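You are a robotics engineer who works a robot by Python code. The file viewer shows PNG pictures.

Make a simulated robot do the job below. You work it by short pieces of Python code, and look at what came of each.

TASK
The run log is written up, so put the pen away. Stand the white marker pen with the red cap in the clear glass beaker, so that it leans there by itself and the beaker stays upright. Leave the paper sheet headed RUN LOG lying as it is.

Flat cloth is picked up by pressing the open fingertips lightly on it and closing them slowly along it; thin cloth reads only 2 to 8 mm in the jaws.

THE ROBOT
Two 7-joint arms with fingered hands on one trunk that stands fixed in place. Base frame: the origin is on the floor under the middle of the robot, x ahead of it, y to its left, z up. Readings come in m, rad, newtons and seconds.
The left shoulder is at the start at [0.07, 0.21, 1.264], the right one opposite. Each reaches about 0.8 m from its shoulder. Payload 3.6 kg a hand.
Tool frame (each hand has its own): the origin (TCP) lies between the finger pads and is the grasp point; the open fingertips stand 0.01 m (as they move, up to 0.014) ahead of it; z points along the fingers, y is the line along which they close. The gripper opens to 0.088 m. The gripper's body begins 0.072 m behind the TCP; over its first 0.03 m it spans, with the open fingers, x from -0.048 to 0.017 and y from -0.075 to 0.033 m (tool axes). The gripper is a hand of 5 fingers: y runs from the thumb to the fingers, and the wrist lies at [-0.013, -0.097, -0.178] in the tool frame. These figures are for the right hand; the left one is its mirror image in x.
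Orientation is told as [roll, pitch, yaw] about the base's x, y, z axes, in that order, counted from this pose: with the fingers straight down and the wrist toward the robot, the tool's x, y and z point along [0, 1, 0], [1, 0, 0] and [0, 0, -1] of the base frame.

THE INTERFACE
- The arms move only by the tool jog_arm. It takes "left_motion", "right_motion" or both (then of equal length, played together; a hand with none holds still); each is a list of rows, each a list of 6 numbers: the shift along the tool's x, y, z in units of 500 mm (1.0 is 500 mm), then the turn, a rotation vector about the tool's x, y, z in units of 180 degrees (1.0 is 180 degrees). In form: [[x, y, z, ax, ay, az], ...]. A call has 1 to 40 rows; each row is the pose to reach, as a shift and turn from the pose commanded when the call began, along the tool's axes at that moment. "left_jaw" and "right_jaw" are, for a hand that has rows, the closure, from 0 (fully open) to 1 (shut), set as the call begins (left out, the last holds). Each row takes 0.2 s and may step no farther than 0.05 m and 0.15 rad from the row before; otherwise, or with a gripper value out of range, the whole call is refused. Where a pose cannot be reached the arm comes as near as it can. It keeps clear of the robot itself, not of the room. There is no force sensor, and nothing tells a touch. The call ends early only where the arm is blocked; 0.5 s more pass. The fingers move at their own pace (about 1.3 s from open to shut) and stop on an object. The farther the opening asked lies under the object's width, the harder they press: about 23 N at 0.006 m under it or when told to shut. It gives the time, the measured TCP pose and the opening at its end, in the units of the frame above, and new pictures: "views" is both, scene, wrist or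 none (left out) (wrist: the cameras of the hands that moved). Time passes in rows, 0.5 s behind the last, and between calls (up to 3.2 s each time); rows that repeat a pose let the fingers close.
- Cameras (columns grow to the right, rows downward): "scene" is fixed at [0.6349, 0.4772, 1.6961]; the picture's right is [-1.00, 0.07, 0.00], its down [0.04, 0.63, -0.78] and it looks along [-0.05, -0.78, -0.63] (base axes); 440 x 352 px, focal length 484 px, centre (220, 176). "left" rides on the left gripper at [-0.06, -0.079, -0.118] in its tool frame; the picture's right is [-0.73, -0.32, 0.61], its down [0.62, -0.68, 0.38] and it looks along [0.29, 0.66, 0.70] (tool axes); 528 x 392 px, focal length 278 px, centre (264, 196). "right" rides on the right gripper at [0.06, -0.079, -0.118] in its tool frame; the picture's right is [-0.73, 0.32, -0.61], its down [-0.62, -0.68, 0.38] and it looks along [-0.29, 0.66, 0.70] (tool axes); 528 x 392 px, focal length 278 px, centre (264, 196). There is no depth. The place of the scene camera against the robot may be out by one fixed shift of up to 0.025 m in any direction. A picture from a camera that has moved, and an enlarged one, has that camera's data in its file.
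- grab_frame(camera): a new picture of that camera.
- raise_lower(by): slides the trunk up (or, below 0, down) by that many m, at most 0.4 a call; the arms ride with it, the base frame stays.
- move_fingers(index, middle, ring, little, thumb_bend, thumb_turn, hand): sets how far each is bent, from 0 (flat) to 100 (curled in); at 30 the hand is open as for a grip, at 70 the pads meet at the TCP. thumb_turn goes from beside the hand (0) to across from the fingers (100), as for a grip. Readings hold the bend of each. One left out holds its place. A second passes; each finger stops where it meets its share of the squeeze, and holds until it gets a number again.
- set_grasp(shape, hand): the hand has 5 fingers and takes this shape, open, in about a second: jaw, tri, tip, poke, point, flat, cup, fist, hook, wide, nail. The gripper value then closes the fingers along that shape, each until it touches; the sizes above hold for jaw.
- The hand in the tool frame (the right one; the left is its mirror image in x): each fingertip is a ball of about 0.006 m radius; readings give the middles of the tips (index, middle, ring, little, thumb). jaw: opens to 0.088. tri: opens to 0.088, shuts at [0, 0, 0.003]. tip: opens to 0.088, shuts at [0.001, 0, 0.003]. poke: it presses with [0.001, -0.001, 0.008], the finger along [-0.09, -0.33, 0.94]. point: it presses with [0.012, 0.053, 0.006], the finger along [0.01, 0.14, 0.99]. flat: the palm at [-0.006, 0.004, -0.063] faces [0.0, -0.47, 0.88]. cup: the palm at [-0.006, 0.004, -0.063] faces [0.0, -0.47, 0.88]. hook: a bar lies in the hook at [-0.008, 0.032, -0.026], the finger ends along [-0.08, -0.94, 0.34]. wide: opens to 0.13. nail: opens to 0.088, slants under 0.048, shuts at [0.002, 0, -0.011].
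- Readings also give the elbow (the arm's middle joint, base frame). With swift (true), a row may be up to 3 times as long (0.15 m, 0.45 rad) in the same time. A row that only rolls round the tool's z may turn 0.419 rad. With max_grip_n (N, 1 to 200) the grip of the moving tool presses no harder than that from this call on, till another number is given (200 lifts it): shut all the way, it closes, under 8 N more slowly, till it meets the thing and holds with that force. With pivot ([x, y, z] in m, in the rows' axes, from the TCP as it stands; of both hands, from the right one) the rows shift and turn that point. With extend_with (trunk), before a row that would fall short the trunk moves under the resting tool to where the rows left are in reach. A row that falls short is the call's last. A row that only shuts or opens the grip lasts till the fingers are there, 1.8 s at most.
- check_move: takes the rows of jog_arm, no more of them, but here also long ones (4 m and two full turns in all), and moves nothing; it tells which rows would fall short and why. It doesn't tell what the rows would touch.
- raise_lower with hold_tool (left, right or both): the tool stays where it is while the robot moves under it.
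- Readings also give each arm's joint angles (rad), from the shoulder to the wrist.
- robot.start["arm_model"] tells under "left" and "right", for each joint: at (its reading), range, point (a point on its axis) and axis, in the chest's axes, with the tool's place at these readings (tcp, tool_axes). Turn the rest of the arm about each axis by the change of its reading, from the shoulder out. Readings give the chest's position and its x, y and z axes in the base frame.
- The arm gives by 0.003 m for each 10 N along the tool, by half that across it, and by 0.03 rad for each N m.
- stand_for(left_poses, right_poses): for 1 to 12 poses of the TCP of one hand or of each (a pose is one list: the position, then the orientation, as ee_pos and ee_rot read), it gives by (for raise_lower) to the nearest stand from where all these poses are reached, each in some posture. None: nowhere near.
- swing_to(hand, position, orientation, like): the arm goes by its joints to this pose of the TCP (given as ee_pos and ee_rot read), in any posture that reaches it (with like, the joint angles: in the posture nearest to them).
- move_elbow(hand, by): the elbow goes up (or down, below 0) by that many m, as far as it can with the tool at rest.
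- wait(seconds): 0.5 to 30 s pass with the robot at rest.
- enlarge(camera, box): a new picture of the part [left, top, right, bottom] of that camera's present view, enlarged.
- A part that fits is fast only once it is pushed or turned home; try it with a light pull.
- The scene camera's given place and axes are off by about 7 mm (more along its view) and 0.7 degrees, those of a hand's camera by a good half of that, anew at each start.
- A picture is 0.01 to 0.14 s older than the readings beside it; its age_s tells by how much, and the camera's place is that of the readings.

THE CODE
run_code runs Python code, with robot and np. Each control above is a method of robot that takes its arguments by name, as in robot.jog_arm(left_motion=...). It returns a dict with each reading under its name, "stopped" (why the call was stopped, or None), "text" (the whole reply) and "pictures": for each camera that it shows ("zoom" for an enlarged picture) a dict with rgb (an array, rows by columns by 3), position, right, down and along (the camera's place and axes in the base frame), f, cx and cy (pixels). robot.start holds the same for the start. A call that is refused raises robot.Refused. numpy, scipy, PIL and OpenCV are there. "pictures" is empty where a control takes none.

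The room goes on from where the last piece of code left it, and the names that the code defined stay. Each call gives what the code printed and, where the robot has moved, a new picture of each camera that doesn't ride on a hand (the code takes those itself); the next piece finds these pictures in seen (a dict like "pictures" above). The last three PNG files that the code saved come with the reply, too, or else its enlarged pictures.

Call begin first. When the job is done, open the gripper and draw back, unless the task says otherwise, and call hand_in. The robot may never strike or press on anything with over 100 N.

Request:
begin()

```text
The code runs in /workdir/runs/start0.
t: 0.0
left_ee_pos: [0.4759, 0.0894, 1.3708]
left_ee_rot: [0.0, 0.001, 0.0]
left_gripper_width: 0.0877
left_shape: jaw
left_bend: [30.0, 30.0, 30.0, 30.0, 30.0, 97.0]
left_fingertips: [[-0.005, 0.0492, 0.0024], [0.0093, 0.0494, 0.003], [0.0231, 0.0491, 0.0005], [0.0359, 0.0483, -0.0161], [0.0, -0.0503, 0.0014]]
left_joint angles: [2.546, 0.557, -1.871, 1.731, 1.831, -1.412, 1.112]
left_elbow: [0.2283, 0.3487, 1.4884]
right_ee_pos: [0.4113, -0.2367, 1.3041]
right_ee_rot: [0.001, -0.001, 0.001]
right_gripper_width: 0.0876
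right_shape: jaw
right_bend: [30.0, 30.0, 30.0, 30.0, 30.0, 97.0]
right_fingertips: [[0.006, 0.0489, 0.0016], [-0.0099, 0.0503, 0.0038], [-0.0224, 0.0505, 0.0001], [-0.0363, 0.0483, -0.0157], [-0.0002, -0.0501, 0.0013]]
right_joint angles: [-0.017, 2.201, 0.583, 2.185, 1.887, -1.155, 0.927]
right_elbow: [0.0967, -0.448, 1.4563]
trunk travel left (down, up): [-0.8, 0.14]
chest position: [0.003, -0.0013, 1.2638]
chest axes: [[1.0, 0.0002, -0.002], [-0.0002, 1.0, 0.0006], [0.002, -0.0006, 1.0]]
at 0 s; pictures: scene
```

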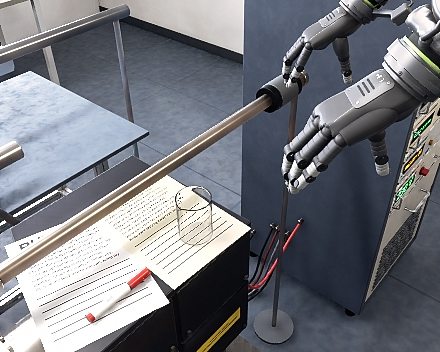

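```python
from PIL import Image
import json
print({k:v for k,v in robot.start.items() if k not in('pictures','text')})
def save(p,name,s=1):
    im=Image.fromarray(np.asarray(p['rgb']).astype(np.uint8))
    if s!=1: im=im.resize((im.width*s,im.height*s),Image.LANCZOS)
    im.save(name)
def info(p): print({k:v for k,v in p.items() if k!='rgb'})
S0=robot.start['pictures']['scene']; info(S0)
r=robot.enlarge(camera='scene',box=[0,132,275,352]); Z0=r['pictures']['zoom']; info(Z0); save(Z0,'z.png')
r=robot.grab_frame(camera='left'); L0=r['pictures']['left']; info(L0); save(L0,'l.png',2)
r=robot.grab_frame(camera='right'); R0=r['pictures']['right']; info(R0); save(R0,'r.png',2)
```

```text
{'stopped': None, 't': 0.0, 'left_ee_pos': [0.4759, 0.0894, 1.3708], 'left_ee_rot': [0.0, 0.001, 0.0], 'left_gripper_width': 0.0877, 'left_shape': 'jaw', 'left_bend': [30.0, 30.0, 30.0, 30.0, 30.0, 97.0], 'left_fingertips': [[-0.005, 0.0492, 0.0024], [0.0093, 0.0494, 0.003], [0.0231, 0.0491, 0.0005], [0.0359, 0.0483, -0.0161], [0.0, -0.0503, 0.0014]], 'left_joint angles': [2.546, 0.557, -1.871, 1.731, 1.831, -1.412, 1.112], 'left_elbow': [0.2283, 0.3487, 1.4884], 'right_ee_pos': [0.4113, -0.2367, 1.3041], 'right_ee_rot': [0.001, -0.001, 0.001], 'right_gripper_width': 0.0876, 'right_shape': 'jaw', 'right_bend': [30.0, 30.0, 30.0, 30.0, 30.0, 97.0], 'right_fingertips': [[0.006, 0.0489, 0.0016], [-0.0099, 0.0503, 0.0038], [-0.0224, 0.0505, 0.0001], [-0.0363, 0.0483, -0.0157], [-0.0002, -0.0501, 0.0013]], 'right_joint angles': [-0.017, 2.201, 0.583, 2.185, 1.887, -1.155, 0.927], 'right_elbow': [0.0967, -0.448, 1.4563], 'trunk travel left (down, up)': [-0.8, 0.14], 'chest position': [0.003, -0.0013, 1.2638], 'chest axes': [[1.0, 0.0002, -0.002], [-0.0002, 1.0, 0.0006], [0.002, -0.0006, 1.0]], 'arm_model':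 {'left': {'at': [2.54731, 0.55659, -1.87117, 1.73067, 1.82998, -1.41127, 1.1116], 'range': [[-1.15192, 2.96706], [-0.40143, 2.56563], [-2.56563, 2.56563], [0.03491, 2.51327], [-2.86234, 2.86234], [-1.41372, 1.41372], [-3.00197, 3.00197]], 'point': [[0.0675, 0.1431, 0.0002], [0.0675, 0.211, 0.0002], [0.1112, 0.2597, 0.065], [0.2283, 0.3496, 0.2235], [0.2859, 0.2786, 0.2579], [0.374, 0.1034, 0.2853], [0.4072, 0.1033, 0.2415]], 'axis': [[0.0, -1.0, 0.0006], [-0.8296, 0.0003, 0.5584], [-0.4741, -0.5287, -0.7041], [0.7052, 0.2508, -0.6632], [-0.445, 0.8847, -0.1387], [-0.7143, -0.4441, -0.5409], [-0.604, 0.0007, 0.797]], 'slides': [False, False, False, False, False, False, False], 'tcp': [0.4714, 0.0906, 0.1078], 'tool_axes': [[-0.0004, 1.0, -0.0012], [1.0, 0.0004, 0.0027], [0.0027, -0.0012, -1.0]]}, 'right': {'at': [-0.01676, 2.20156, 0.58294, 2.1855, 1.88618, -1.15593, 0.92642], 'range': [[-1.15192, 2.96706], [-0.40143, 2.56563], [-2.56563, 2.56563], [0.03491, 2.51327], [-2.86234, 2.86234], [-1.41372, 1.41372], [-3.00197, 3.00197]], 'point': [[0.0675, -0.1416, 0.0004], [0.0675, -0.2096, 0.0004], [0.0683, -0.2839, 0.0547], [0.0947, -0.4478, 0.194], [0.1726, -0.3934, 0.2165], [0.3077, -0.2486, 0.219], [0.341, -0.2486, 0.1752]], 'axis': [[0.0, -1.0, 0.0006], [-0.9999, 0.0, 0.0147], [0.0087, -0.8073, 0.5901], [-0.5405, 0.4927, 0.682], [0.6822, 0.731, 0.0126], [0.6357, -0.6016, 0.4837], [0.6055, 0.0, -0.7958]], 'slides': [False, False, False, False, False, False, False], 'tcp': [0.4054, -0.236, 0.0416], 'tool_axes': [[0.0009, 1.0, 0.0006], [1.0, -0.0009, 0.0047], [0.0047, 0.0006, -1.0]]}}}
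{'position': array([0.6349, 0.4772, 1.6961]), 'right': array([-0.9977,  0.0677,  0.    ]), 'down': array([ 0.0424,  0.6254, -0.7792]), 'along': array([-0.0527, -0.7774, -0.6268]), 'f': 483.6, 'cx': 220.0, 'cy': 176.0, 'age_s': 0.057}
{'position': array([0.6349, 0.4772, 1.6961]), 'right': array([-0.9977,  0.0677,  0.    ]), 'down': array([ 0.0424,  0.6254, -0.7792]), 'along': array([-0.0527, -0.7774, -0.6268]), 'f': 773.7, 'cx': 352.0, 'cy': 70.4, 'age_s': 0.057}
{'position': array([0.3982, 0.0295, 1.4877]), 'right': array([-0.3233, -0.7257, -0.6073]), 'down': array([-0.6817,  0.6238, -0.3824]), 'along': array([ 0.6564,  0.2903, -0.6963]), 'f': 278.5, 'cx': 264.0, 'cy': 196.0, 'age_s': 0.033}
{'position': array([ 0.3321, -0.1785,  1.4217]), 'right': array([ 0.3224, -0.7277,  0.6054]), 'down': array([-0.6822, -0.622 , -0.3843]), 'along': array([ 0.6562, -0.2891, -0.697 ]), 'f': 278.5, 'cx': 264.0, 'cy': 196.0, 'age_s': 0.046}
at 0 s; pictures: z.png, l.png, r.png
```

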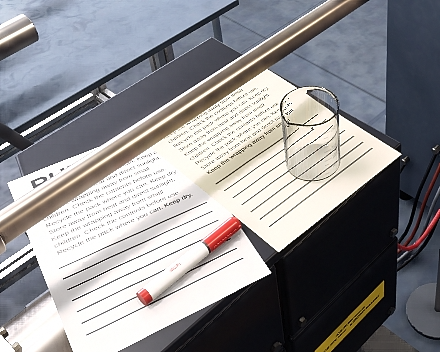

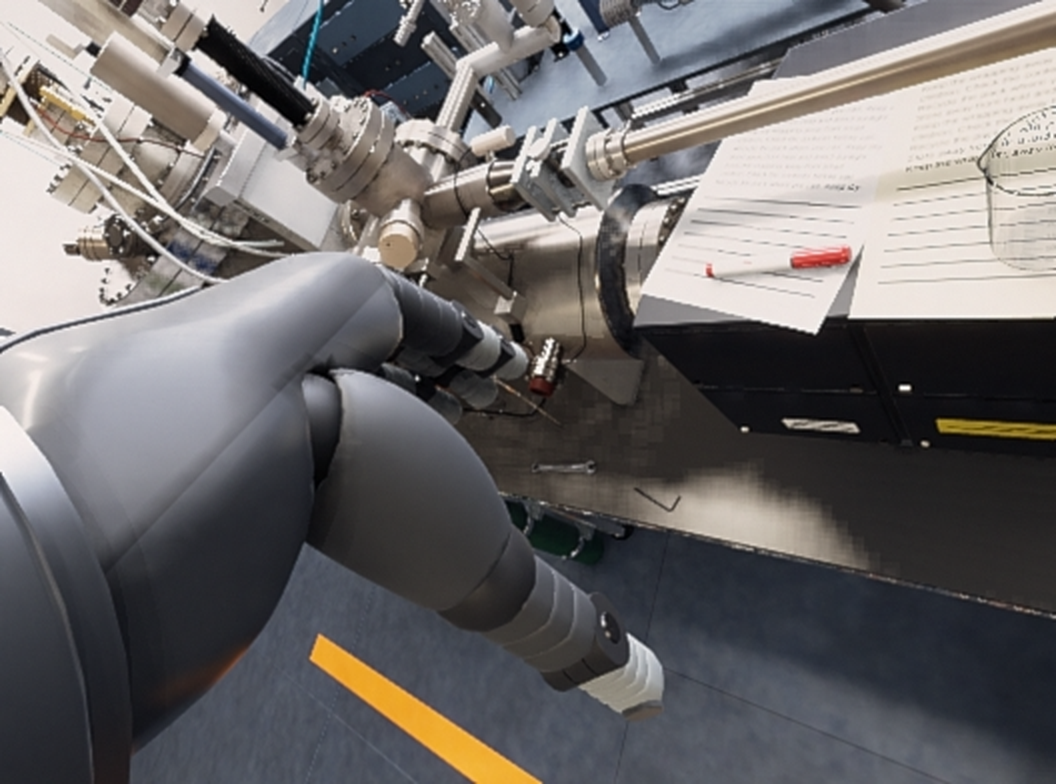

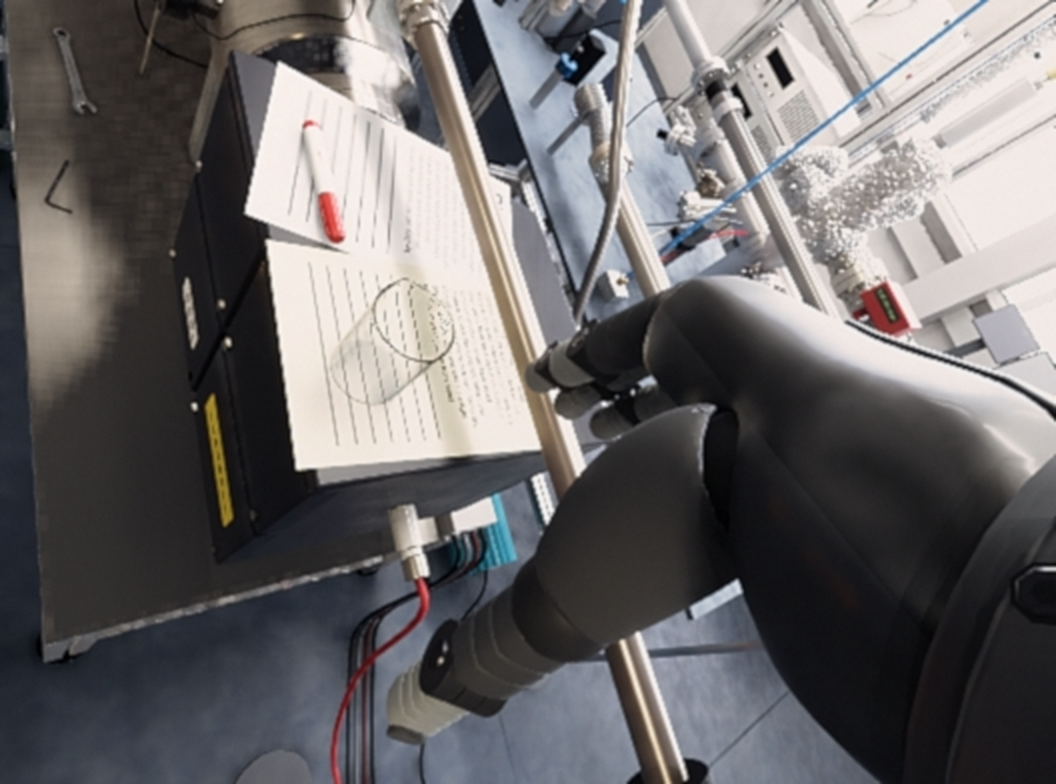

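```python
def ray(p,u,v):
    d=np.array(p['along'])+np.array(p['right'])*(u-p['cx'])/p['f']+np.array(p['down'])*(v-p['cy'])/p['f']
    return np.array(p['position']),d/np.linalg.norm(d)
def tri(*obs):
    A=np.zeros((3,3));b=np.zeros(3);rs=[]
    for p,u,v in obs:
        o,d=ray(p,u,v);M=np.eye(3)-np.outer(d,d);A+=M;b+=M@o;rs.append((o,M))
    x=np.linalg.solve(A,b)
    return x.round(4),[round(float(np.linalg.norm(M@(x-o))),4) for o,M in rs]
def proj(p,x):
    d=np.array(x)-p['position'];z=d@p['along']
    return np.array([p['cx']+p['f']*(d@p['right'])/z,p['cy']+p['f']*(d@p['down'])/z])
def onz(p,u,v,z):
    o,d=ray(p,u,v);return (o+d*(z-o[2])/d[2]).round(4)
def zoom(cam,box,name,s=2):
    p=robot.enlarge(camera=cam,box=box)['pictures']['zoom'];save(p,name,s);print(name,p['rgb'].shape,p['f'],p['cx'],p['cy']);return p
ZS=zoom('scene',[70,170,260,335],'zs.png')
ZL=zoom('left',[310,20,528,182],'zl.png')
ZR=zoom('right',[80,20,380,243],'zr.png')
```

```text
zs.png (352, 440, 3) 1031.6 337.3 12.8
zl.png (392, 528, 3) 673.9 -110.8 425.9
zr.png (392, 528, 3) 489.6 323.8 309.4
at 0 s; pictures: zs.png, zl.png, zr.png
```

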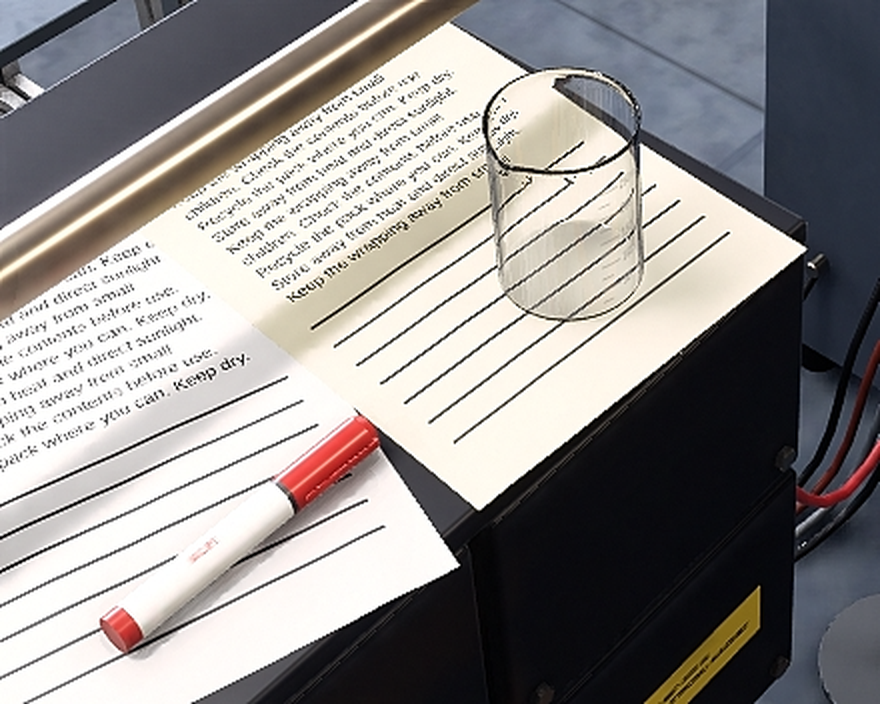

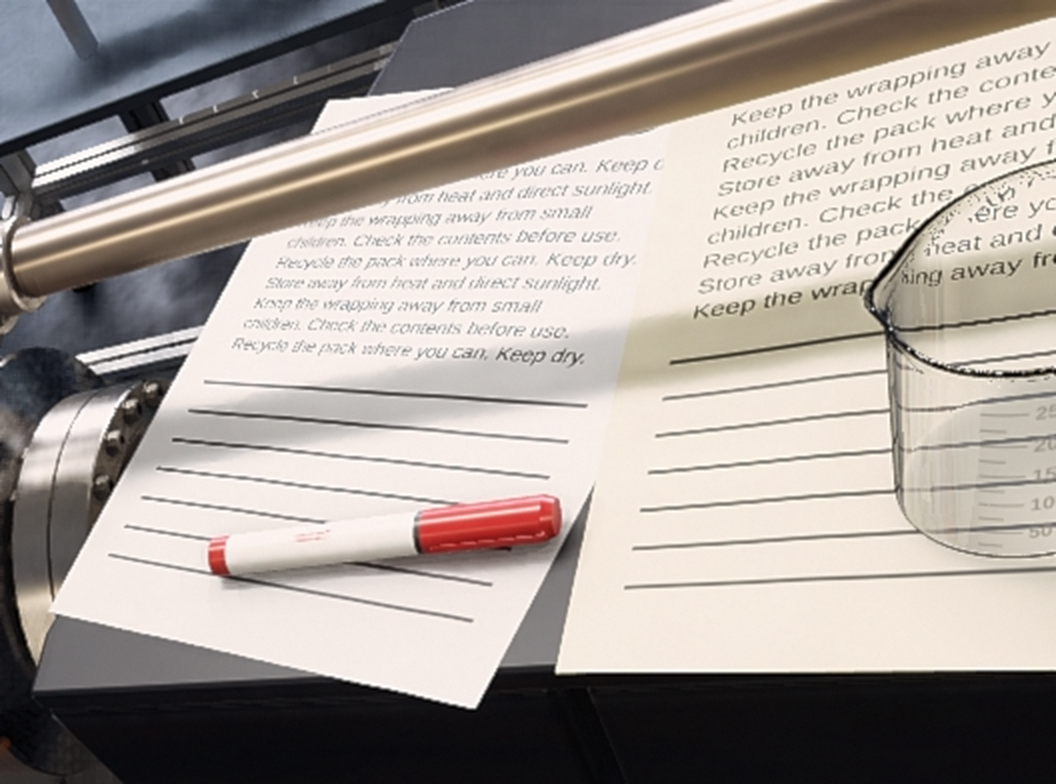

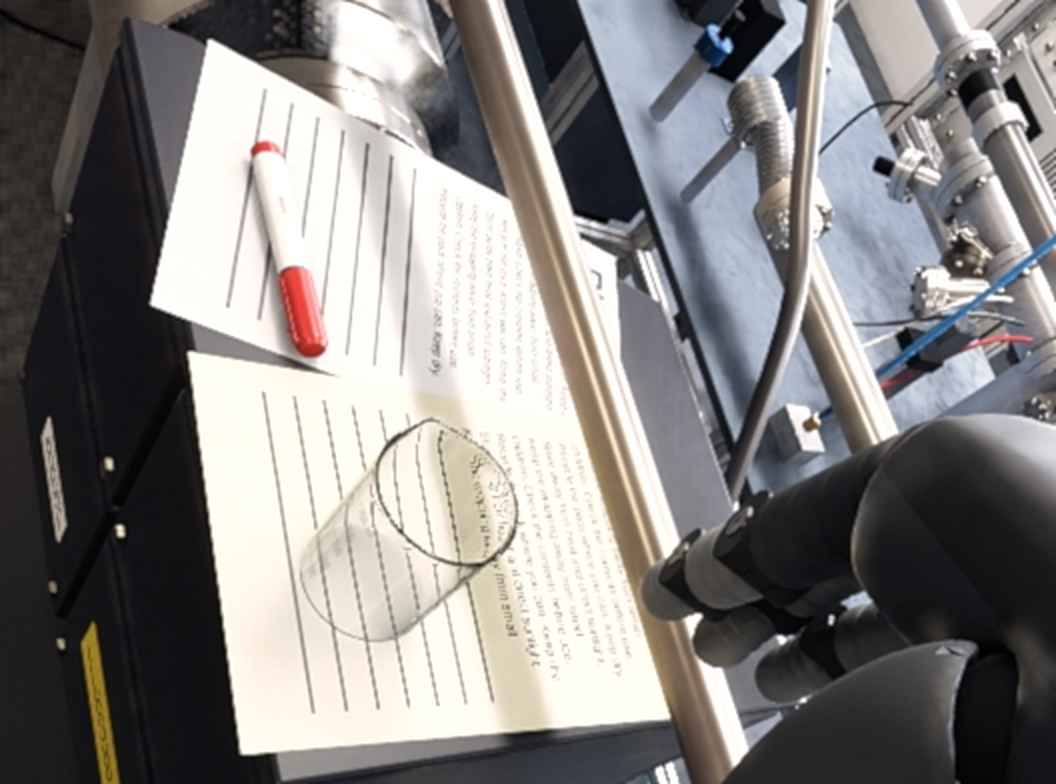

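```python
def T2(*obs): return tri(*[(p,u/2,v/2) for p,u,v in obs])
pts={
'whitecorner':[(ZS,459,567),(ZL,476,709),(ZR,151,303)],
'yellowcorner':[(ZS,479,510),(ZL,556,673),(ZR,188,352)],
'whitecorner2':[(ZL,49,610),(ZR,209,40)],
'yellowcorner2':[(ZS,806,246),(ZR,241,754)],
'pen_tail':[(ZS,118,632),(ZL,212,557),(ZR,264,147)],
'pen_capend':[(ZS,368,428),(ZL,556,516),(ZR,312,347)],
'pen_ring':[(ZS,287,493),(ZL,418,533),(ZR,293,272)],
'spout':[(ZS,505,172),(ZL,868,298),(ZR,432,419)],
'wl1':[(ZS,385,526),(ZL,473,621),(ZR,229,306)],
'yl1':[(ZS,455,442),(ZL,625,588),(ZR,264,393)],
'yl1b':[(ZS,729,233),(ZR,313,713)],
'yl7':[(ZS,311,328),(ZL,670,362)],
'rimc':[(ZS,562,121),(ZR,446,493)],
'botc':[(ZS,571,270),(ZR,365,571)],
}
for k,o in pts.items():
    print(k,T2(*o), 'handonly', T2(*o[1:]) if len(o)==3 else '')
# rod
def plane(p,a,b):
    o,d1=ray(p,*a);_,d2=ray(p,*b);n=np.cross(d1,d2);n/=np.linalg.norm(n);return n,o
def line_from(pl):
    N=np.array([n for n,o in pl]);c=np.array([n@o for n,o in pl])
    d=np.linalg.svd(N)[2][-1]
    out=[]
    for y in(-0.4,-0.3,-0.2,-0.1,0,0.1,0.2):
        xz=np.linalg.lstsq(N[:,[0,2]],c-N[:,1]*y,rcond=None)[0];out.append([xz[0],y,xz[1]])
    return np.round(out,3)
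print(line_from([plane(S0,(10,270),(262,103)),plane(ZL,(20/2,263/2),(800/2,45/2)),plane(ZR,(478/2,0),(712/2,760/2))]))
print(line_from([plane(ZL,(20/2,263/2),(800/2,45/2)),plane(ZR,(478/2,0),(712/2,760/2))]))
```

```text
whitecorner (array([ 0.6842, -0.0452,  0.993 ]), [0.0041, 0.0025, 0.0055]) handonly (array([ 0.6765, -0.045 ,  1.001 ]), [0.0031, 0.0031])
yellowcorner (array([ 0.6761, -0.0732,  0.9927]), [0.0044, 0.0023, 0.006]) handonly (array([ 0.6693, -0.0724,  0.9991]), [0.0035, 0.0035])
whitecorner2 (array([0.859 , 0.052 , 0.9991]), [0.0035, 0.0035]) handonly 
yellowcorner2 (array([ 0.5201, -0.2129,  0.9966]), [0.0066, 0.0066]) handonly 
pen_tail (array([ 0.8173, -0.0159,  1.0034]), [0.0031, 0.0025, 0.0051]) handonly (array([ 0.8095, -0.0162,  1.0093]), [0.0033, 0.0033])
pen_capend (array([ 0.7237, -0.1123,  1.0028]), [0.0041, 0.0027, 0.0058]) handonly (array([ 0.7153, -0.1109,  1.0105]), [0.0034, 0.0034])
pen_ring (array([ 0.7556, -0.0773,  1.005 ]), [0.004, 0.0021, 0.0058]) handonly (array([ 0.7493, -0.0765,  1.0097]), [0.0036, 0.0036])
spout (array([ 0.6613, -0.1829,  1.0849]), [0.0028, 0.0032, 0.0049]) handonly (array([ 0.6542, -0.1806,  1.0917]), [0.0032, 0.0032])
wl1 (array([ 0.7158, -0.068 ,  0.993 ]), [0.0036, 0.0023, 0.0051]) handonly (array([ 0.7084, -0.0675,  1.0001]), [0.0029, 0.0029])
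yl1 (array([ 0.6872, -0.1107,  0.9921]), [0.0041, 0.0019, 0.0058]) handonly (array([ 0.6817, -0.1094,  0.9967]), [0.0035, 0.0035])
yl1b (array([ 0.5563, -0.2274,  0.9936]), [0.0058, 0.0058]) handonly 
yl7 (array([ 0.7578, -0.1877,  0.989 ]), [0.0007, 0.0007]) handonly 
rimc (array([ 0.6343, -0.2079,  1.0856]), [0.0064, 0.0064]) handonly 
botc (array([ 0.6341, -0.2053,  0.9968]), [0.0046, 0.0046]) handonly 
[[ 0.701 -0.4    1.015]
 [ 0.762 -0.3    1.041]
 [ 0.823 -0.2    1.068]
 [ 0.885 -0.1    1.095]
 [ 0.946  0.     1.122]
 [ 1.008  0.1    1.149]
 [ 1.069  0.2    1.175]]
[[ 0.502 -0.4    1.143]
 [ 0.598 -0.3    1.148]
 [ 0.694 -0.2    1.152]
 [ 0.791 -0.1    1.156]
 [ 0.887  0.     1.16 ]
 [ 0.983  0.1    1.165]
 [ 1.079  0.2    1.169]]
at 0 s; pictures: none, as the robot has not moved
```

```python
print(tri((L0,618/2,152/2),(R0,427/2,22/2)))
print(tri((S0,266,101),(R0,668/2,775/2)))
A=zoom('scene',[230,50,340,138],'zs.png')
B=zoom('left',[230,20,380,131],'zl.png')
C=zoom('right',[160,0,280,89],'zr.png')
```

```text
(array([ 0.9498, -0.0288,  1.0991]), [0.0015, 0.0015])
(array([ 0.4475, -0.5593,  1.086 ]), [0.0058, 0.0058])
zs.png (352, 440, 3) 1934.2 -40.0 504.0
zl.png (392, 528, 3) 980.3 119.7 620.2
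zr.png (392, 528, 3) 1225.4 457.6 862.4
at 0 s; pictures: zs.png, zl.png, zr.png
```

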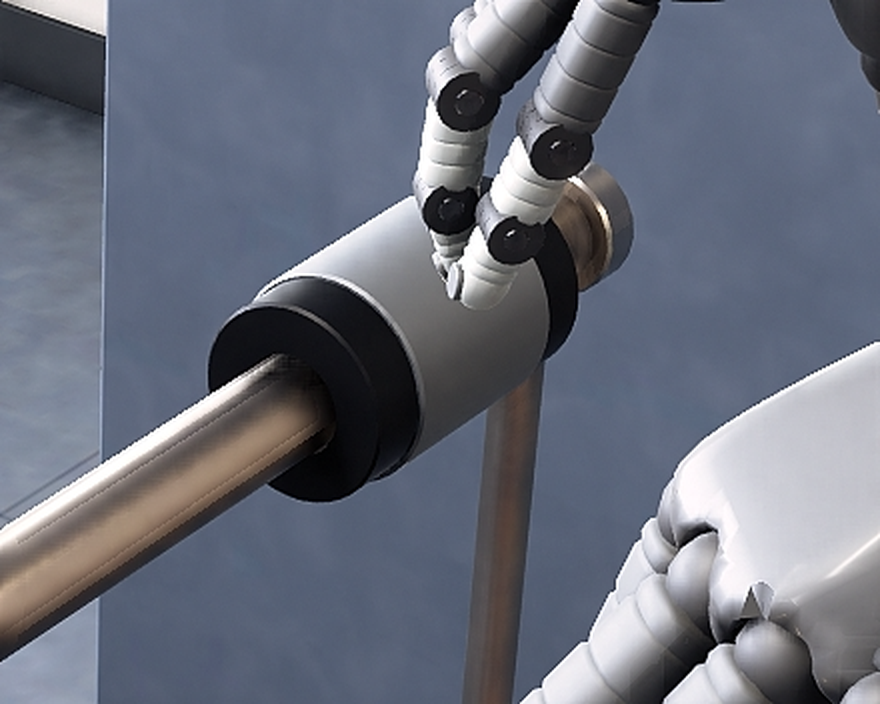

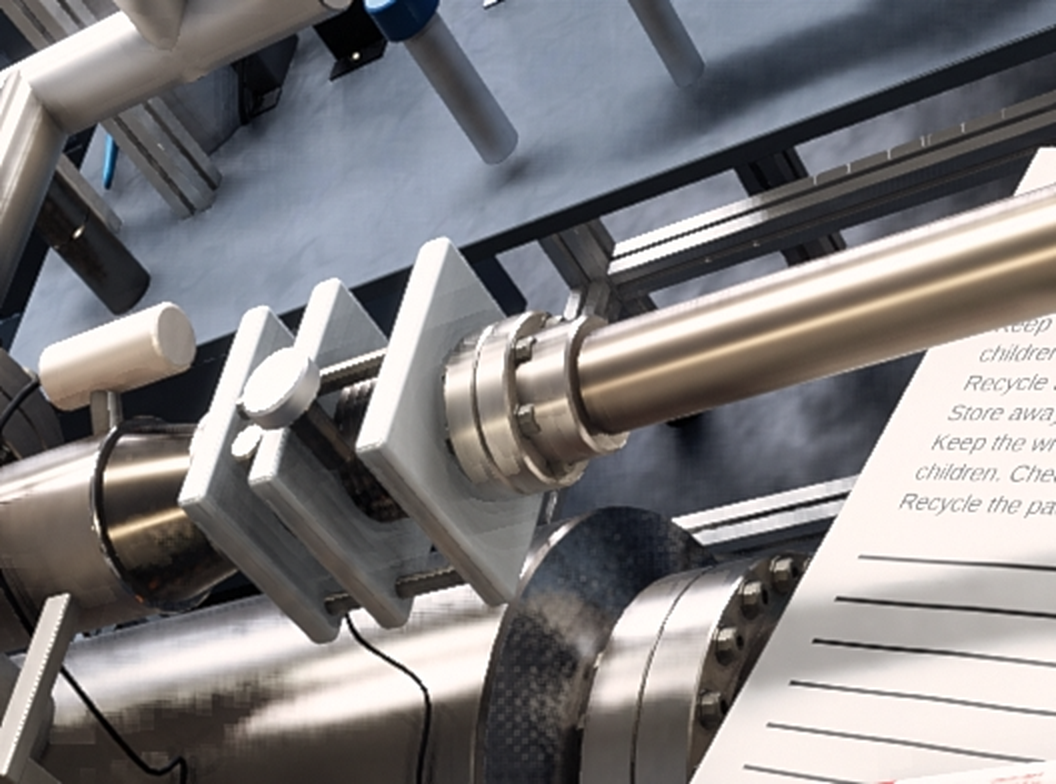

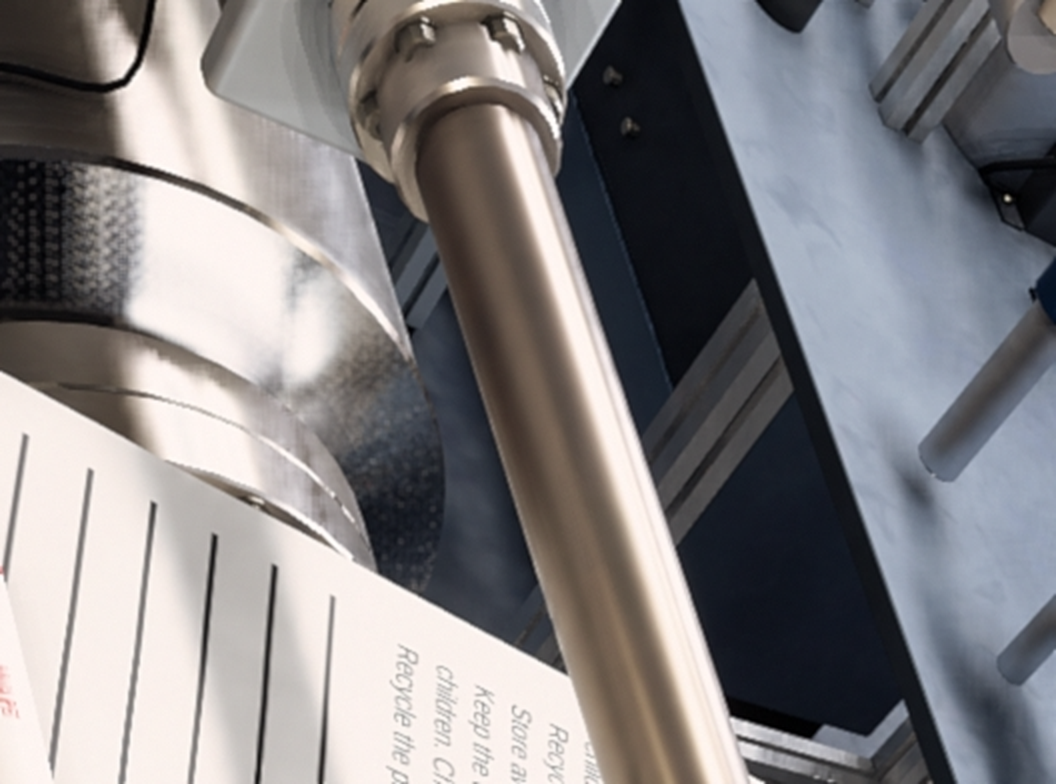

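```python
from scipy.spatial.transform import Rotation as Rot
from scipy.optimize import least_squares
R0m=np.array([[0,1,0],[1,0,0],[0,0,-1.]]).T
def rpy2R(r): return Rot.from_euler('xyz',r).as_matrix()@R0m
def R2rpy(R): return Rot.from_matrix(R@R0m.T).as_euler('xyz')
AM=robot.start['arm_model']
def fk(h,q,chest=np.array([0.003,-0.0013,1.2638]),pts=False):
    m=AM[h];R=np.eye(3);t=np.zeros(3);P=[]
    for i in range(7):
        p=np.array(m['point'][i]);a=np.array(m['axis'][i]);a=a/np.linalg.norm(a)
        P.append(R@p+t+chest)
        Ri=Rot.from_rotvec(a*(q[i]-m['at'][i])).as_matrix()
        t=R@(p-Ri@p)+t;R=R@Ri
    T=R@np.array(m['tcp'])+t+chest;RT=R@np.array(m['tool_axes']).T
    return (T,RT,np.array(P)) if pts else (T,RT)
def ik(h,p,R,cz=1.2638,n=8,q0=None,seed=0):
    rg=np.array(AM[h]['range']);rng=np.random.default_rng(seed);out=[];ch=np.array([0.003,-0.0013,cz])
    mid=rg.mean(1);hw=(rg[:,1]-rg[:,0])/2
    for k in range(n):
        s=np.array(q0 if q0 is not None else AM[h]['at']) if k==0 else rng.uniform(rg[:,0],rg[:,1])
        s=np.clip(s,rg[:,0]+1e-3,rg[:,1]-1e-3)
        def f(q):
            T,RT=fk(h,q,ch);return np.r_[(T-p)*10,Rot.from_matrix(RT@R.T).as_rotvec()*2,0.01*((q-mid)/hw)**3]
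        r=least_squares(f,s,bounds=(rg[:,0],rg[:,1]),max_nfev=60)
        e=np.linalg.norm(r.fun[:6])
        if e<0.01: out.append((r.x.round(2),fk(h,r.x,ch,True)[2][3].round(3)))
    return out
pd=np.array([0.703,0.711,0]);pd/=np.linalg.norm(pd)   # cap -> tail
def graspR(a,b=0,pd=pd):
    x=pd;z=np.array([0,0,-1.]);y=np.cross(z,x)
    R=np.c_[x,y,z]
    return R@Rot.from_rotvec([np.radians(b),0,0]).as_matrix()@Rot.from_rotvec([0,np.radians(a),0]).as_matrix()
G=np.array([0.737,-0.092,1.013])
for a in(0,10,15,20,30):
    R=graspR(a);print(a,R[:,2].round(2),R[:,1].round(2),R2rpy(R).round(3))
    try: print('  ',robot.stand_for(right_poses=[list(G)+list(R2rpy(R))])['text'])
    except Exception as e: print(e)
    print('  ',ik('right',G,R,n=3))
```

```text
0 [ 0.  0. -1.] [ 0.71 -0.7   0.  ] [ 0.    0.   -0.78]
   by: None
   []
10 [ 0.12  0.12 -0.98] [ 0.71 -0.7   0.  ] [ 0.175  0.    -0.78 ]
   by: None
   [(array([ 1.48, -0.02, -1.75,  0.51,  1.04, -1.14,  1.57]), array([ 0.375, -0.175,  1.231]))]
15 [ 0.18  0.18 -0.97] [ 0.71 -0.7   0.  ] [ 0.262  0.    -0.78 ]
   by: None
   [(array([ 1.49,  0.08, -1.76,  0.71,  0.99, -1.11,  1.71]), array([ 0.377, -0.208,  1.233]))]
20 [ 0.24  0.24 -0.94] [ 0.71 -0.7   0.  ] [ 0.349  0.    -0.78 ]
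   by: -0.1
   [(array([ 1.51,  0.16, -1.82,  0.84,  0.99, -1.04,  1.85]), array([ 0.377, -0.231,  1.239]))]
30 [ 0.35  0.36 -0.87] [ 0.71 -0.7   0.  ] [ 0.524  0.    -0.78 ]
   by: -0.1
   [(array([ 1.42,  0.28, -1.66,  1.02,  0.74, -1.  ,  2.02]), array([ 0.369, -0.269,  1.217]))]
at 0 s; pictures: scene
```

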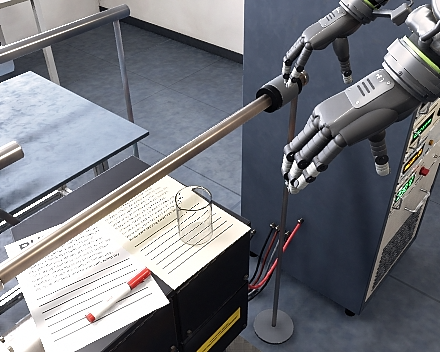

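```python
r=robot.set_grasp(shape='tri',hand='right');print(r['text'])
last=r
for j in(0.4,0.55,0.65,0.78,1.0):
    r=robot.jog_arm(right_motion=[[0]*6]*3,right_jaw=j);print(j,r['right_gripper_width'],r['right_bend'],r['right_fingertips'])
r=robot.jog_arm(right_motion=[[0]*6]*5,right_jaw=0.55,views='wrist');save(r['pictures']['right'],'r.png',2);last=r
A=zoom('scene',[260,0,400,112],'zs.png')
```

```text
t: 0.9
left_ee_pos: [0.4766, 0.0893, 1.3698]
left_ee_rot: [0.0, 0.001, 0.0]
left_gripper_width: 0.0877
left_shape: jaw
left_bend: [30.0, 30.0, 30.0, 30.0, 30.0, 97.0]
left_fingertips: [[-0.005, 0.0492, 0.0024], [0.0093, 0.0494, 0.003], [0.0231, 0.0491, 0.0005], [0.0359, 0.0483, -0.0161], [0.0, -0.0503, 0.0014]]
left_joint angles: [2.546, 0.555, -1.871, 1.73, 1.831, -1.412, 1.112]
left_elbow: [0.2298, 0.3474, 1.4858]
right_ee_pos: [0.411, -0.2371, 1.3037]
right_ee_rot: [0.001, -0.001, 0.001]
right_gripper_width: 0.0865
right_shape: tri
right_bend: [31.0, 30.0, 92.0, 92.0, 30.0, 97.0]
right_fingertips: [[0.0071, 0.0487, 0.0022], [-0.0068, 0.0495, 0.0034], [-0.0203, -0.0066, -0.0419], [-0.0304, -0.0069, -0.0471], [-0.0002, -0.0501, 0.0013]]
right_joint angles: [-0.016, 2.201, 0.581, 2.187, 1.887, -1.157, 0.925]
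right_elbow: [0.0966, -0.448, 1.456]
trunk travel left (down, up): [-0.8, 0.14]
chest position: [0.0029, -0.0014, 1.2638]
chest axes: [[1.0, 0.0, -0.0019], [0.0, 1.0, 0.0007], [0.0019, -0.0007, 1.0]]
0.4 0.0528 [46.0, 46.0, 95.0, 97.0, 46.0, 99.0] [[0.0069, 0.032, 0.0029], [-0.0062, 0.0323, 0.0032], [-0.0201, -0.006, -0.047], [-0.0298, -0.0073, -0.0516], [-0.0001, -0.033, 0.0031]]
0.55 0.0395 [52.0, 52.0, 95.0, 97.0, 51.0, 100.0] [[0.0071, 0.0261, 0.0042], [-0.0074, 0.026, 0.003], [-0.0213, -0.006, -0.0459], [-0.0306, -0.0059, -0.052], [0.0003, -0.0265, 0.0025]]
0.65 0.0306 [56.0, 56.0, 95.0, 96.0, 57.0, 100.0] [[0.0081, 0.0207, 0.0034], [-0.0067, 0.0215, 0.0035], [-0.0213, -0.006, -0.0459], [-0.0315, -0.007, -0.0515], [0.0002, -0.0224, 0.0015]]
0.78 0.0206 [61.0, 61.0, 95.0, 96.0, 61.0, 100.0] [[0.0083, 0.015, 0.0032], [-0.0072, 0.0154, 0.0032], [-0.0213, -0.006, -0.0459], [-0.0315, -0.007, -0.0515], [-0.0007, -0.0167, 0.0021]]
1.0 0.0 [71.0, 72.0, 99.0, 100.0, 75.0, 100.0] [[0.0079, 0.0019, 0.0026], [-0.0069, -0.0014, 0.0019], [-0.0204, -0.0063, -0.0521], [-0.0294, -0.0065, -0.0569], [0.001, 0.0012, 0.0005]]
zs.png (352, 440, 3) 1519.7 -125.7 553.1
at 11 s; pictures: scene, r.png, zs.png
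```

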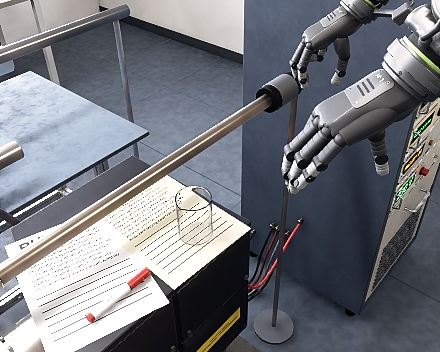

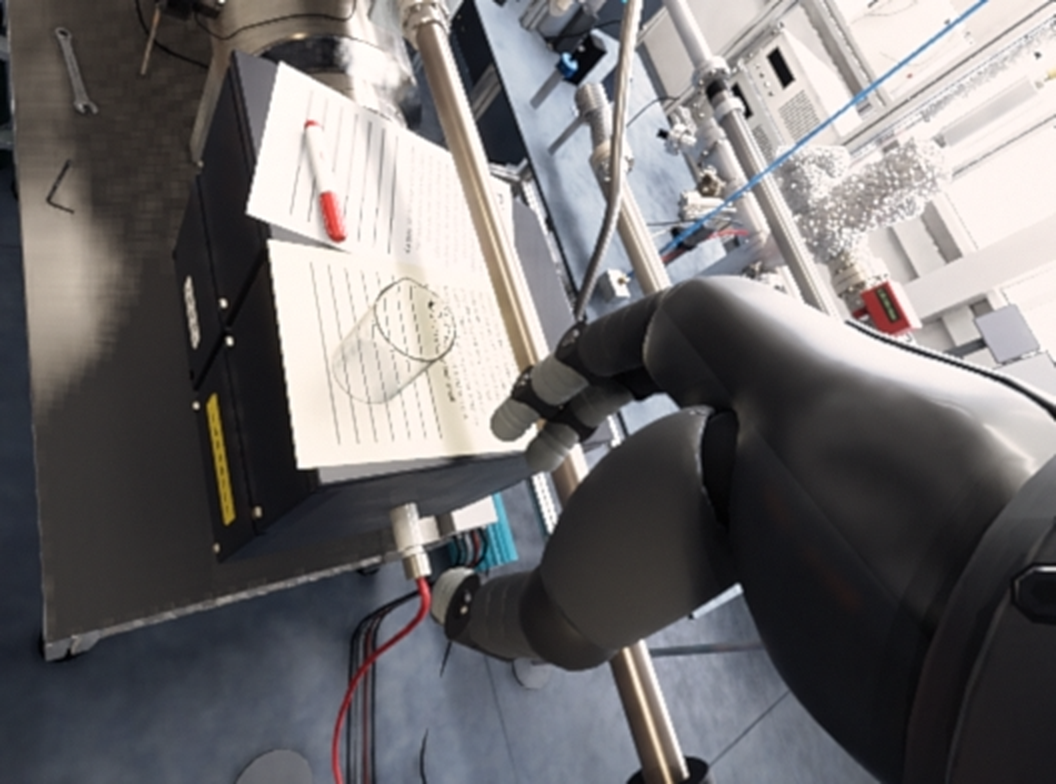

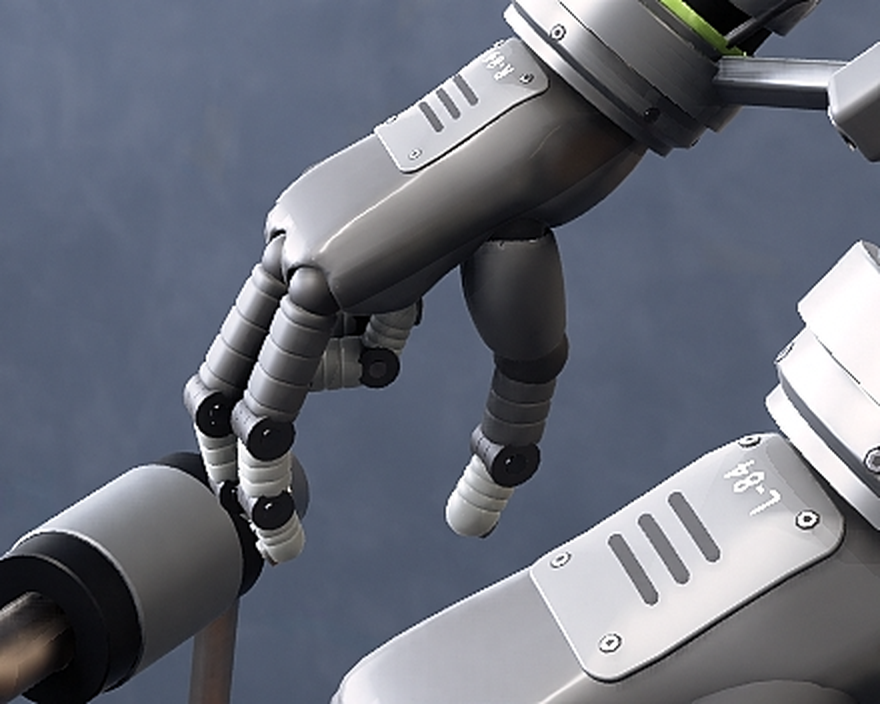

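```python
def pose(h,r=None):
    r=r or last
    return np.array(r[h+'_ee_pos']),rpy2R(r[h+'_ee_rot'])
def rows_for(h,wps,ds=0.02,da=0.08,start=None,ease=True):
    p0,Rs=start or pose(h);rows=[];pa,Ra=p0,Rs
    for pb,Rb in wps:
        pb=np.array(pb);rv=Rot.from_matrix(Ra.T@Rb).as_rotvec()
        n=max(1,int(np.ceil(max(np.linalg.norm(pb-pa)/ds,np.linalg.norm(rv)/da))))
        for i in range(1,n+1):
            s=i/n;p=pa+(pb-pa)*s;R=Ra@Rot.from_rotvec(rv*s).as_matrix()
            rows.append([float(v) for v in np.r_[Rs.T@(p-p0)/0.5,Rot.from_matrix(Rs.T@R).as_rotvec()/np.pi]])
        pa,Ra=pb,Rb
    return rows
CMD={}
def go(h,wps,ds=0.02,da=0.08,views='none',usecmd=True,**kw):
    global last
    st=CMD.get(h) if usecmd else None
    rows=rows_for(h,wps,ds,da,start=st);assert len(rows)<=39,len(rows)
    r=robot.jog_arm(**{h+'_motion':rows+[rows[-1]]},views=views,**kw);last=r
    p,R=pose(h);e=p-np.array(wps[-1][0]);ea=Rot.from_matrix(R@wps[-1][1].T).as_rotvec()
    if r['stopped'] or np.linalg.norm(e)>0.006: CMD.pop(h,None);print(r['text'][:600])
    else: CMD[h]=(np.array(wps[-1][0],float),wps[-1][1])
    print(h,'stopped',r['stopped'],'p',p,'err',e.round(4),ea.round(3),'w',r[h+'_gripper_width'],'q',r[h+'_joint angles'],'elb',r[h+'_elbow'],'cz',r['chest position'][2])
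    return r
def chk(h,wps):
    rows=rows_for(h,wps,ds=0.05,da=0.15,start=CMD.get(h));print(len(rows),robot.check_move(**{h+'_motion':rows})['text'])
def relR(psi,tilt):
    h=np.array([np.cos(np.radians(psi)),np.sin(np.radians(psi)),0]);t=np.radians(tilt)
    z=h*np.sin(t)+np.array([0,0,-1])*np.cos(t);x=-h*np.cos(t)+np.array([0,0,-1])*np.sin(t)
    return np.c_[x,np.cross(z,x),z]
Rg=graspR(20)
chk('right',[(G+[-0.05,0,0.17],Rg),(G+[0,0,0.08],Rg),(G,Rg)])
Bk=np.array([0.632,-0.206,1.12])
for psi in(-90,-60,-45,-20,0):
  for tilt in(50,70):
    R=relR(psi,tilt);print(psi,tilt,(R@[np.cos(.35),0,np.sin(.35)]).round(2),R2rpy(R).round(2),robot.stand_for(right_poses=[list(Bk)+list(R2rpy(R))])['text'],ik('right',Bk,R,n=2,cz=1.2))
```

```text
12 right hand would fall short: row 6, 7, 8, 9, 10, 11, 12 (row 6: joint 1, 2, 6 at its end (1 is at the shoulder); short by 0.04 m and 0.105 rad; another posture of the arm reaches the last pose; with extend_with the robot looks for a place from which the rows are in reach)
right fingertips at the last pose, as now bent (base frame): [[0.762, -0.105, 1.013], [0.752, -0.115, 1.008], [0.708, -0.114, 1.051], [0.699, -0.121, 1.052], [0.72, -0.074, 1.012]]
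-90 50 [-0.    0.34 -0.94] [-0.87  0.    0.  ] by: 0.0 []
-90 70 [ 0. -0. -1.] [-1.22  0.    0.  ] by: -0.2 []
-60 50 [-0.17  0.3  -0.94] [-0.87  0.    0.52] by: 0.0 [(array([-1.  ,  2.57,  0.94,  1.78,  0.88, -1.12,  0.63]), array([ 0.306, -0.358,  1.333]))]
-60 70 [ 0. -0. -1.] [-1.22  0.    0.52] by: 0.0 []
-45 50 [-0.24  0.24 -0.94] [-0.87  0.    0.79] by: 0.0 [(array([-0.93,  2.46,  0.86,  1.85,  0.83, -0.84,  0.49]), array([ 0.283, -0.387,  1.337]))]
-45 70 [ 0. -0. -1.] [-1.22 -0.    0.79] by: 0.0 [(array([-1.  ,  2.51,  0.82,  1.96,  0.39, -1.1 ,  0.65]), array([ 0.3  , -0.374,  1.325]))]
-20 50 [-0.32  0.12 -0.94] [-0.87  0.    1.22] by: 0.0 [(array([-0.85,  2.33,  0.73,  1.82,  1.08, -0.33, -0.05]), array([ 0.255, -0.419,  1.334]))]
-20 70 [ 0. -0. -1.] [-1.22  0.    1.22] by: 0.0 [(array([-0.89,  2.32,  0.66,  1.98,  0.01, -0.55,  0.72]), array([ 0.257, -0.423,  1.324]))]
0 50 [-0.34  0.   -0.94] [-0.87  0.    1.57] by: 0.0 [(array([-1.01,  2.21,  0.92,  1.67,  2.31, -0.37, -1.59]), array([ 0.251, -0.442,  1.294])), (array([ 1.84,  1.01, -1.8 ,  1.67, -1.2 ,  0.54,  1.78]), array([ 0.254, -0.455,  1.244]))]
0 70 [ 0.  0. -1.] [-1.22  0.    1.57] by: 0.0 [(array([-0.87,  2.24,  0.59,  1.84, -1.38, -0.19,  1.92]), array([ 0.241, -0.441,  1.314])), (array([ 1.22,  1.08, -1.16,  1.84, -1.78,  0.42,  1.87]), array([ 0.232, -0.47 ,  1.155]))]
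at 11 s; pictures: scene
```

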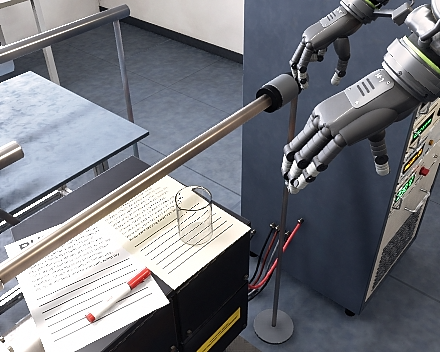

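```python
print('rack wheel',onz(S0,352,314,0),'rack left',onz(S0,243,240,0),'stand',onz(S0,273,326,0))
qB=[2.0,0.6,-2.0,1.6,1.0,-1.0,1.5]
V1=(np.array([0.52,-0.18,1.25]),graspR(20))
for V in[V1,(np.array([0.5,-0.2,1.28]),graspR(30)),(np.array([0.55,-0.18,1.25]),rpy2R([0,-0.2,0]))]:
    s=ik('right',*V,n=1,q0=qB);print(s)
    if not s: continue
    qa=np.array(last['right_joint angles']);qb=s[0][0]
    for t in np.linspace(0,1,7):
        T,RT,P=fk('right',qa+(qb-qa)*t,pts=True);print('   ',T.round(2),P[3].round(2),P[5].round(2))
def simpath(h,wps,q,cz,n=4):
    pa,Ra=wps[0]
    for pb,Rb in wps[1:]:
        rv=Rot.from_matrix(Ra.T@Rb).as_rotvec()
        for i in range(1,n+1):
            s=ik(h,pa+(pb-pa)*i/n,Ra@Rot.from_rotvec(rv*i/n).as_matrix(),cz=cz,n=1,q0=q)
            print((pa+(pb-pa)*i/n).round(3),s)
            if s:q=s[0][0]
        pa,Ra=pb,Rb
simpath('right',[(G+[0,0,0.01],Rg),(G,Rg),(G+[-0.03,0,0.15],Rg),(np.array([0.63,-0.2,1.25]),relR(-30,55)),(Bk,relR(-30,55))],[1.51,0.16,-1.82,0.84,0.99,-1.04,1.85],1.2,n=3)
```

```text
rack wheel [ 0.0099 -0.6822 -0.    ] rack left [ 0.4152 -1.1294  0.    ] stand [ 0.3441 -0.6477  0.    ]
[(array([ 2.53,  0.71, -2.23,  2.03,  1.48, -1.27,  2.1 ]), array([ 0.226, -0.394,  1.457]))]
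    [ 0.41 -0.24  1.31] [ 0.1  -0.45  1.46] [ 0.31 -0.25  1.48]
    [ 0.41 -0.32  1.3 ] [ 0.05 -0.49  1.38] [ 0.29 -0.36  1.46]
    [ 0.43 -0.33  1.27] [ 0.07 -0.52  1.31] [ 0.31 -0.4   1.42]
    [ 0.46 -0.27  1.24] [ 0.13 -0.51  1.27] [ 0.36 -0.37  1.38]
    [ 0.48 -0.18  1.23] [ 0.2  -0.49  1.29] [ 0.39 -0.29  1.38]
    [ 0.49 -0.14  1.23] [ 0.24 -0.45  1.36] [ 0.4 -0.2  1.4]
    [ 0.52 -0.18  1.25] [ 0.23 -0.39  1.46] [ 0.4  -0.16  1.41]
[(array([ 2.54,  0.94, -2.11,  2.16,  1.38, -1.31,  2.13]), array([ 0.196, -0.444,  1.422]))]
    [ 0.41 -0.24  1.31] [ 0.1  -0.45  1.46] [ 0.31 -0.25  1.48]
    [ 0.4  -0.32  1.31] [ 0.05 -0.49  1.39] [ 0.29 -0.34  1.47]
    [ 0.42 -0.34  1.28] [ 0.05 -0.51  1.32] [ 0.29 -0.39  1.43]
    [ 0.44 -0.3   1.26] [ 0.1  -0.52  1.28] [ 0.32 -0.38  1.4 ]
    [ 0.47 -0.23  1.26] [ 0.16 -0.51  1.29] [ 0.35 -0.32  1.4 ]
    [ 0.48 -0.19  1.26] [ 0.2  -0.48  1.34] [ 0.37 -0.25  1.41]
    [ 0.5  -0.2   1.28] [ 0.2  -0.44  1.42] [ 0.36 -0.2   1.43]
[(array([ 2.26,  0.87, -1.95,  1.98,  1.26, -1.16,  1.19]), array([ 0.246, -0.428,  1.395]))]
    [ 0.41 -0.24  1.31] [ 0.1  -0.45  1.46] [ 0.31 -0.25  1.48]
    [ 0.41 -0.33  1.31] [ 0.05 -0.49  1.39] [ 0.3  -0.35  1.47]
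    [ 0.43 -0.35  1.27] [ 0.06 -0.51  1.32] [ 0.31 -0.4   1.43]
    [ 0.47 -0.32  1.24] [ 0.11 -0.52  1.27] [ 0.35 -0.39  1.39]
    [ 0.5  -0.25  1.23] [ 0.17 -0.5   1.27] [ 0.39 -0.33  1.38]
    [ 0.53 -0.19  1.23] [ 0.23 -0.47  1.32] [ 0.41 -0.26  1.39]
    [ 0.55 -0.18  1.25] [ 0.25 -0.43  1.4 ] [ 0.42 -0.19  1.41]
[ 0.737 -0.092  1.02 ] [(array([ 1.65,  0.18, -1.84,  0.91,  1.11, -1.12,  1.81]), array([ 0.377, -0.239,  1.219]))]
[ 0.737 -0.092  1.016] [(array([ 1.64,  0.18, -1.84,  0.9 ,  1.1 , -1.12,  1.81]), array([ 0.377, -0.239,  1.216]))]
[ 0.737 -0.092  1.013] [(array([ 1.64,  0.18, -1.83,  0.9 ,  1.09, -1.12,  1.81]), array([ 0.377, -0.239,  1.214]))]
[ 0.727 -0.092  1.063] [(array([ 1.79,  0.21, -1.93,  0.99,  1.23, -1.14,  1.82]), array([ 0.371, -0.247,  1.256]))]
[ 0.717 -0.092  1.113] [(array([ 1.92,  0.21, -2.  ,  1.03,  1.36, -1.17,  1.8 ]), array([ 0.362, -0.249,  1.294]))]
[ 0.707 -0.092  1.163] [(array([ 2.04,  0.2 , -2.05,  1.04,  1.48, -1.2 ,  1.75]), array([ 0.349, -0.246,  1.327]))]
[ 0.681 -0.128  1.192] [(array([ 2.12,  0.39, -2.01,  1.37,  1.2 , -1.14,  1.28]), array([ 0.327, -0.304,  1.344]))]
[ 0.656 -0.164  1.221] [(array([ 2.08,  0.64, -1.83,  1.63,  1.  , -1.08,  0.61]), array([ 0.303, -0.371,  1.323]))]
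[ 0.63 -0.2   1.25] [(array([ 1.99,  0.87, -1.61,  1.77,  1.12, -0.98, -0.29]), array([ 0.272, -0.426,  1.29 ]))]
[ 0.631 -0.202  1.207] [(array([ 1.87,  0.9 , -1.58,  1.84,  1.  , -0.96, -0.23]), array([ 0.274, -0.434,  1.263]))]
[ 0.631 -0.204  1.163] [(array([ 1.73,  0.93, -1.54,  1.88,  0.87, -0.94, -0.19]), array([ 0.275, -0.439,  1.235]))]
[ 0.632 -0.206  1.12 ] [(array([ 1.58,  0.94, -1.48,  1.9 ,  0.75, -0.91, -0.15]), array([ 0.274, -0.442,  1.205]))]
at 11 s; pictures: none, as the robot has not moved
```

```python
r=robot.swing_to(hand='right',position=[0.55,-0.18,1.28],orientation=[0,-0.2,0],like=[2.26,0.87,-1.95,1.98,1.26,-1.16,1.19]);last=r;print(r['text'])
VR=[]
p=robot.grab_frame(camera='right')['pictures']['right'];VR.append(p);save(p,'r.png',2)
```

```text
t: 15.1
left_ee_pos: [0.4757, 0.0884, 1.3699]
left_ee_rot: [0.0, 0.001, 0.0]
left_gripper_width: 0.0877
left_shape: jaw
left_bend: [30.0, 30.0, 30.0, 30.0, 30.0, 97.0]
left_fingertips: [[-0.005, 0.0492, 0.0024], [0.0093, 0.0494, 0.003], [0.0231, 0.0491, 0.0005], [0.0359, 0.0483, -0.0161], [0.0, -0.0503, 0.0014]]
left_joint angles: [2.546, 0.557, -1.868, 1.731, 1.831, -1.415, 1.112]
left_elbow: [0.2303, 0.3451, 1.4896]
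right_ee_pos: [0.5515, -0.1791, 1.2799]
right_ee_rot: [0.002, -0.199, -0.002]
right_gripper_width: 0.0387
right_shape: tri
right_bend: [51.0, 52.0, 95.0, 96.0, 50.0, 100.0]
right_fingertips: [[0.0078, 0.0263, 0.0033], [-0.0065, 0.0258, 0.0041], [-0.0209, -0.0061, -0.0473], [-0.0303, -0.0068, -0.0516], [-0.001, -0.0262, 0.0016]]
right_joint angles: [2.353, 0.845, -1.97, 1.936, 1.356, -1.171, 1.145]
right_elbow: [0.2379, -0.423, 1.4117]
trunk travel left (down, up): [-0.8, 0.14]
chest position: [0.0022, 0.0003, 1.2627]
chest axes: [[1.0, 0.0, -0.0026], [0.0, 1.0, 0.0004], [0.0026, -0.0004, 1.0]]
at 15 s; pictures: scene, r.png
```

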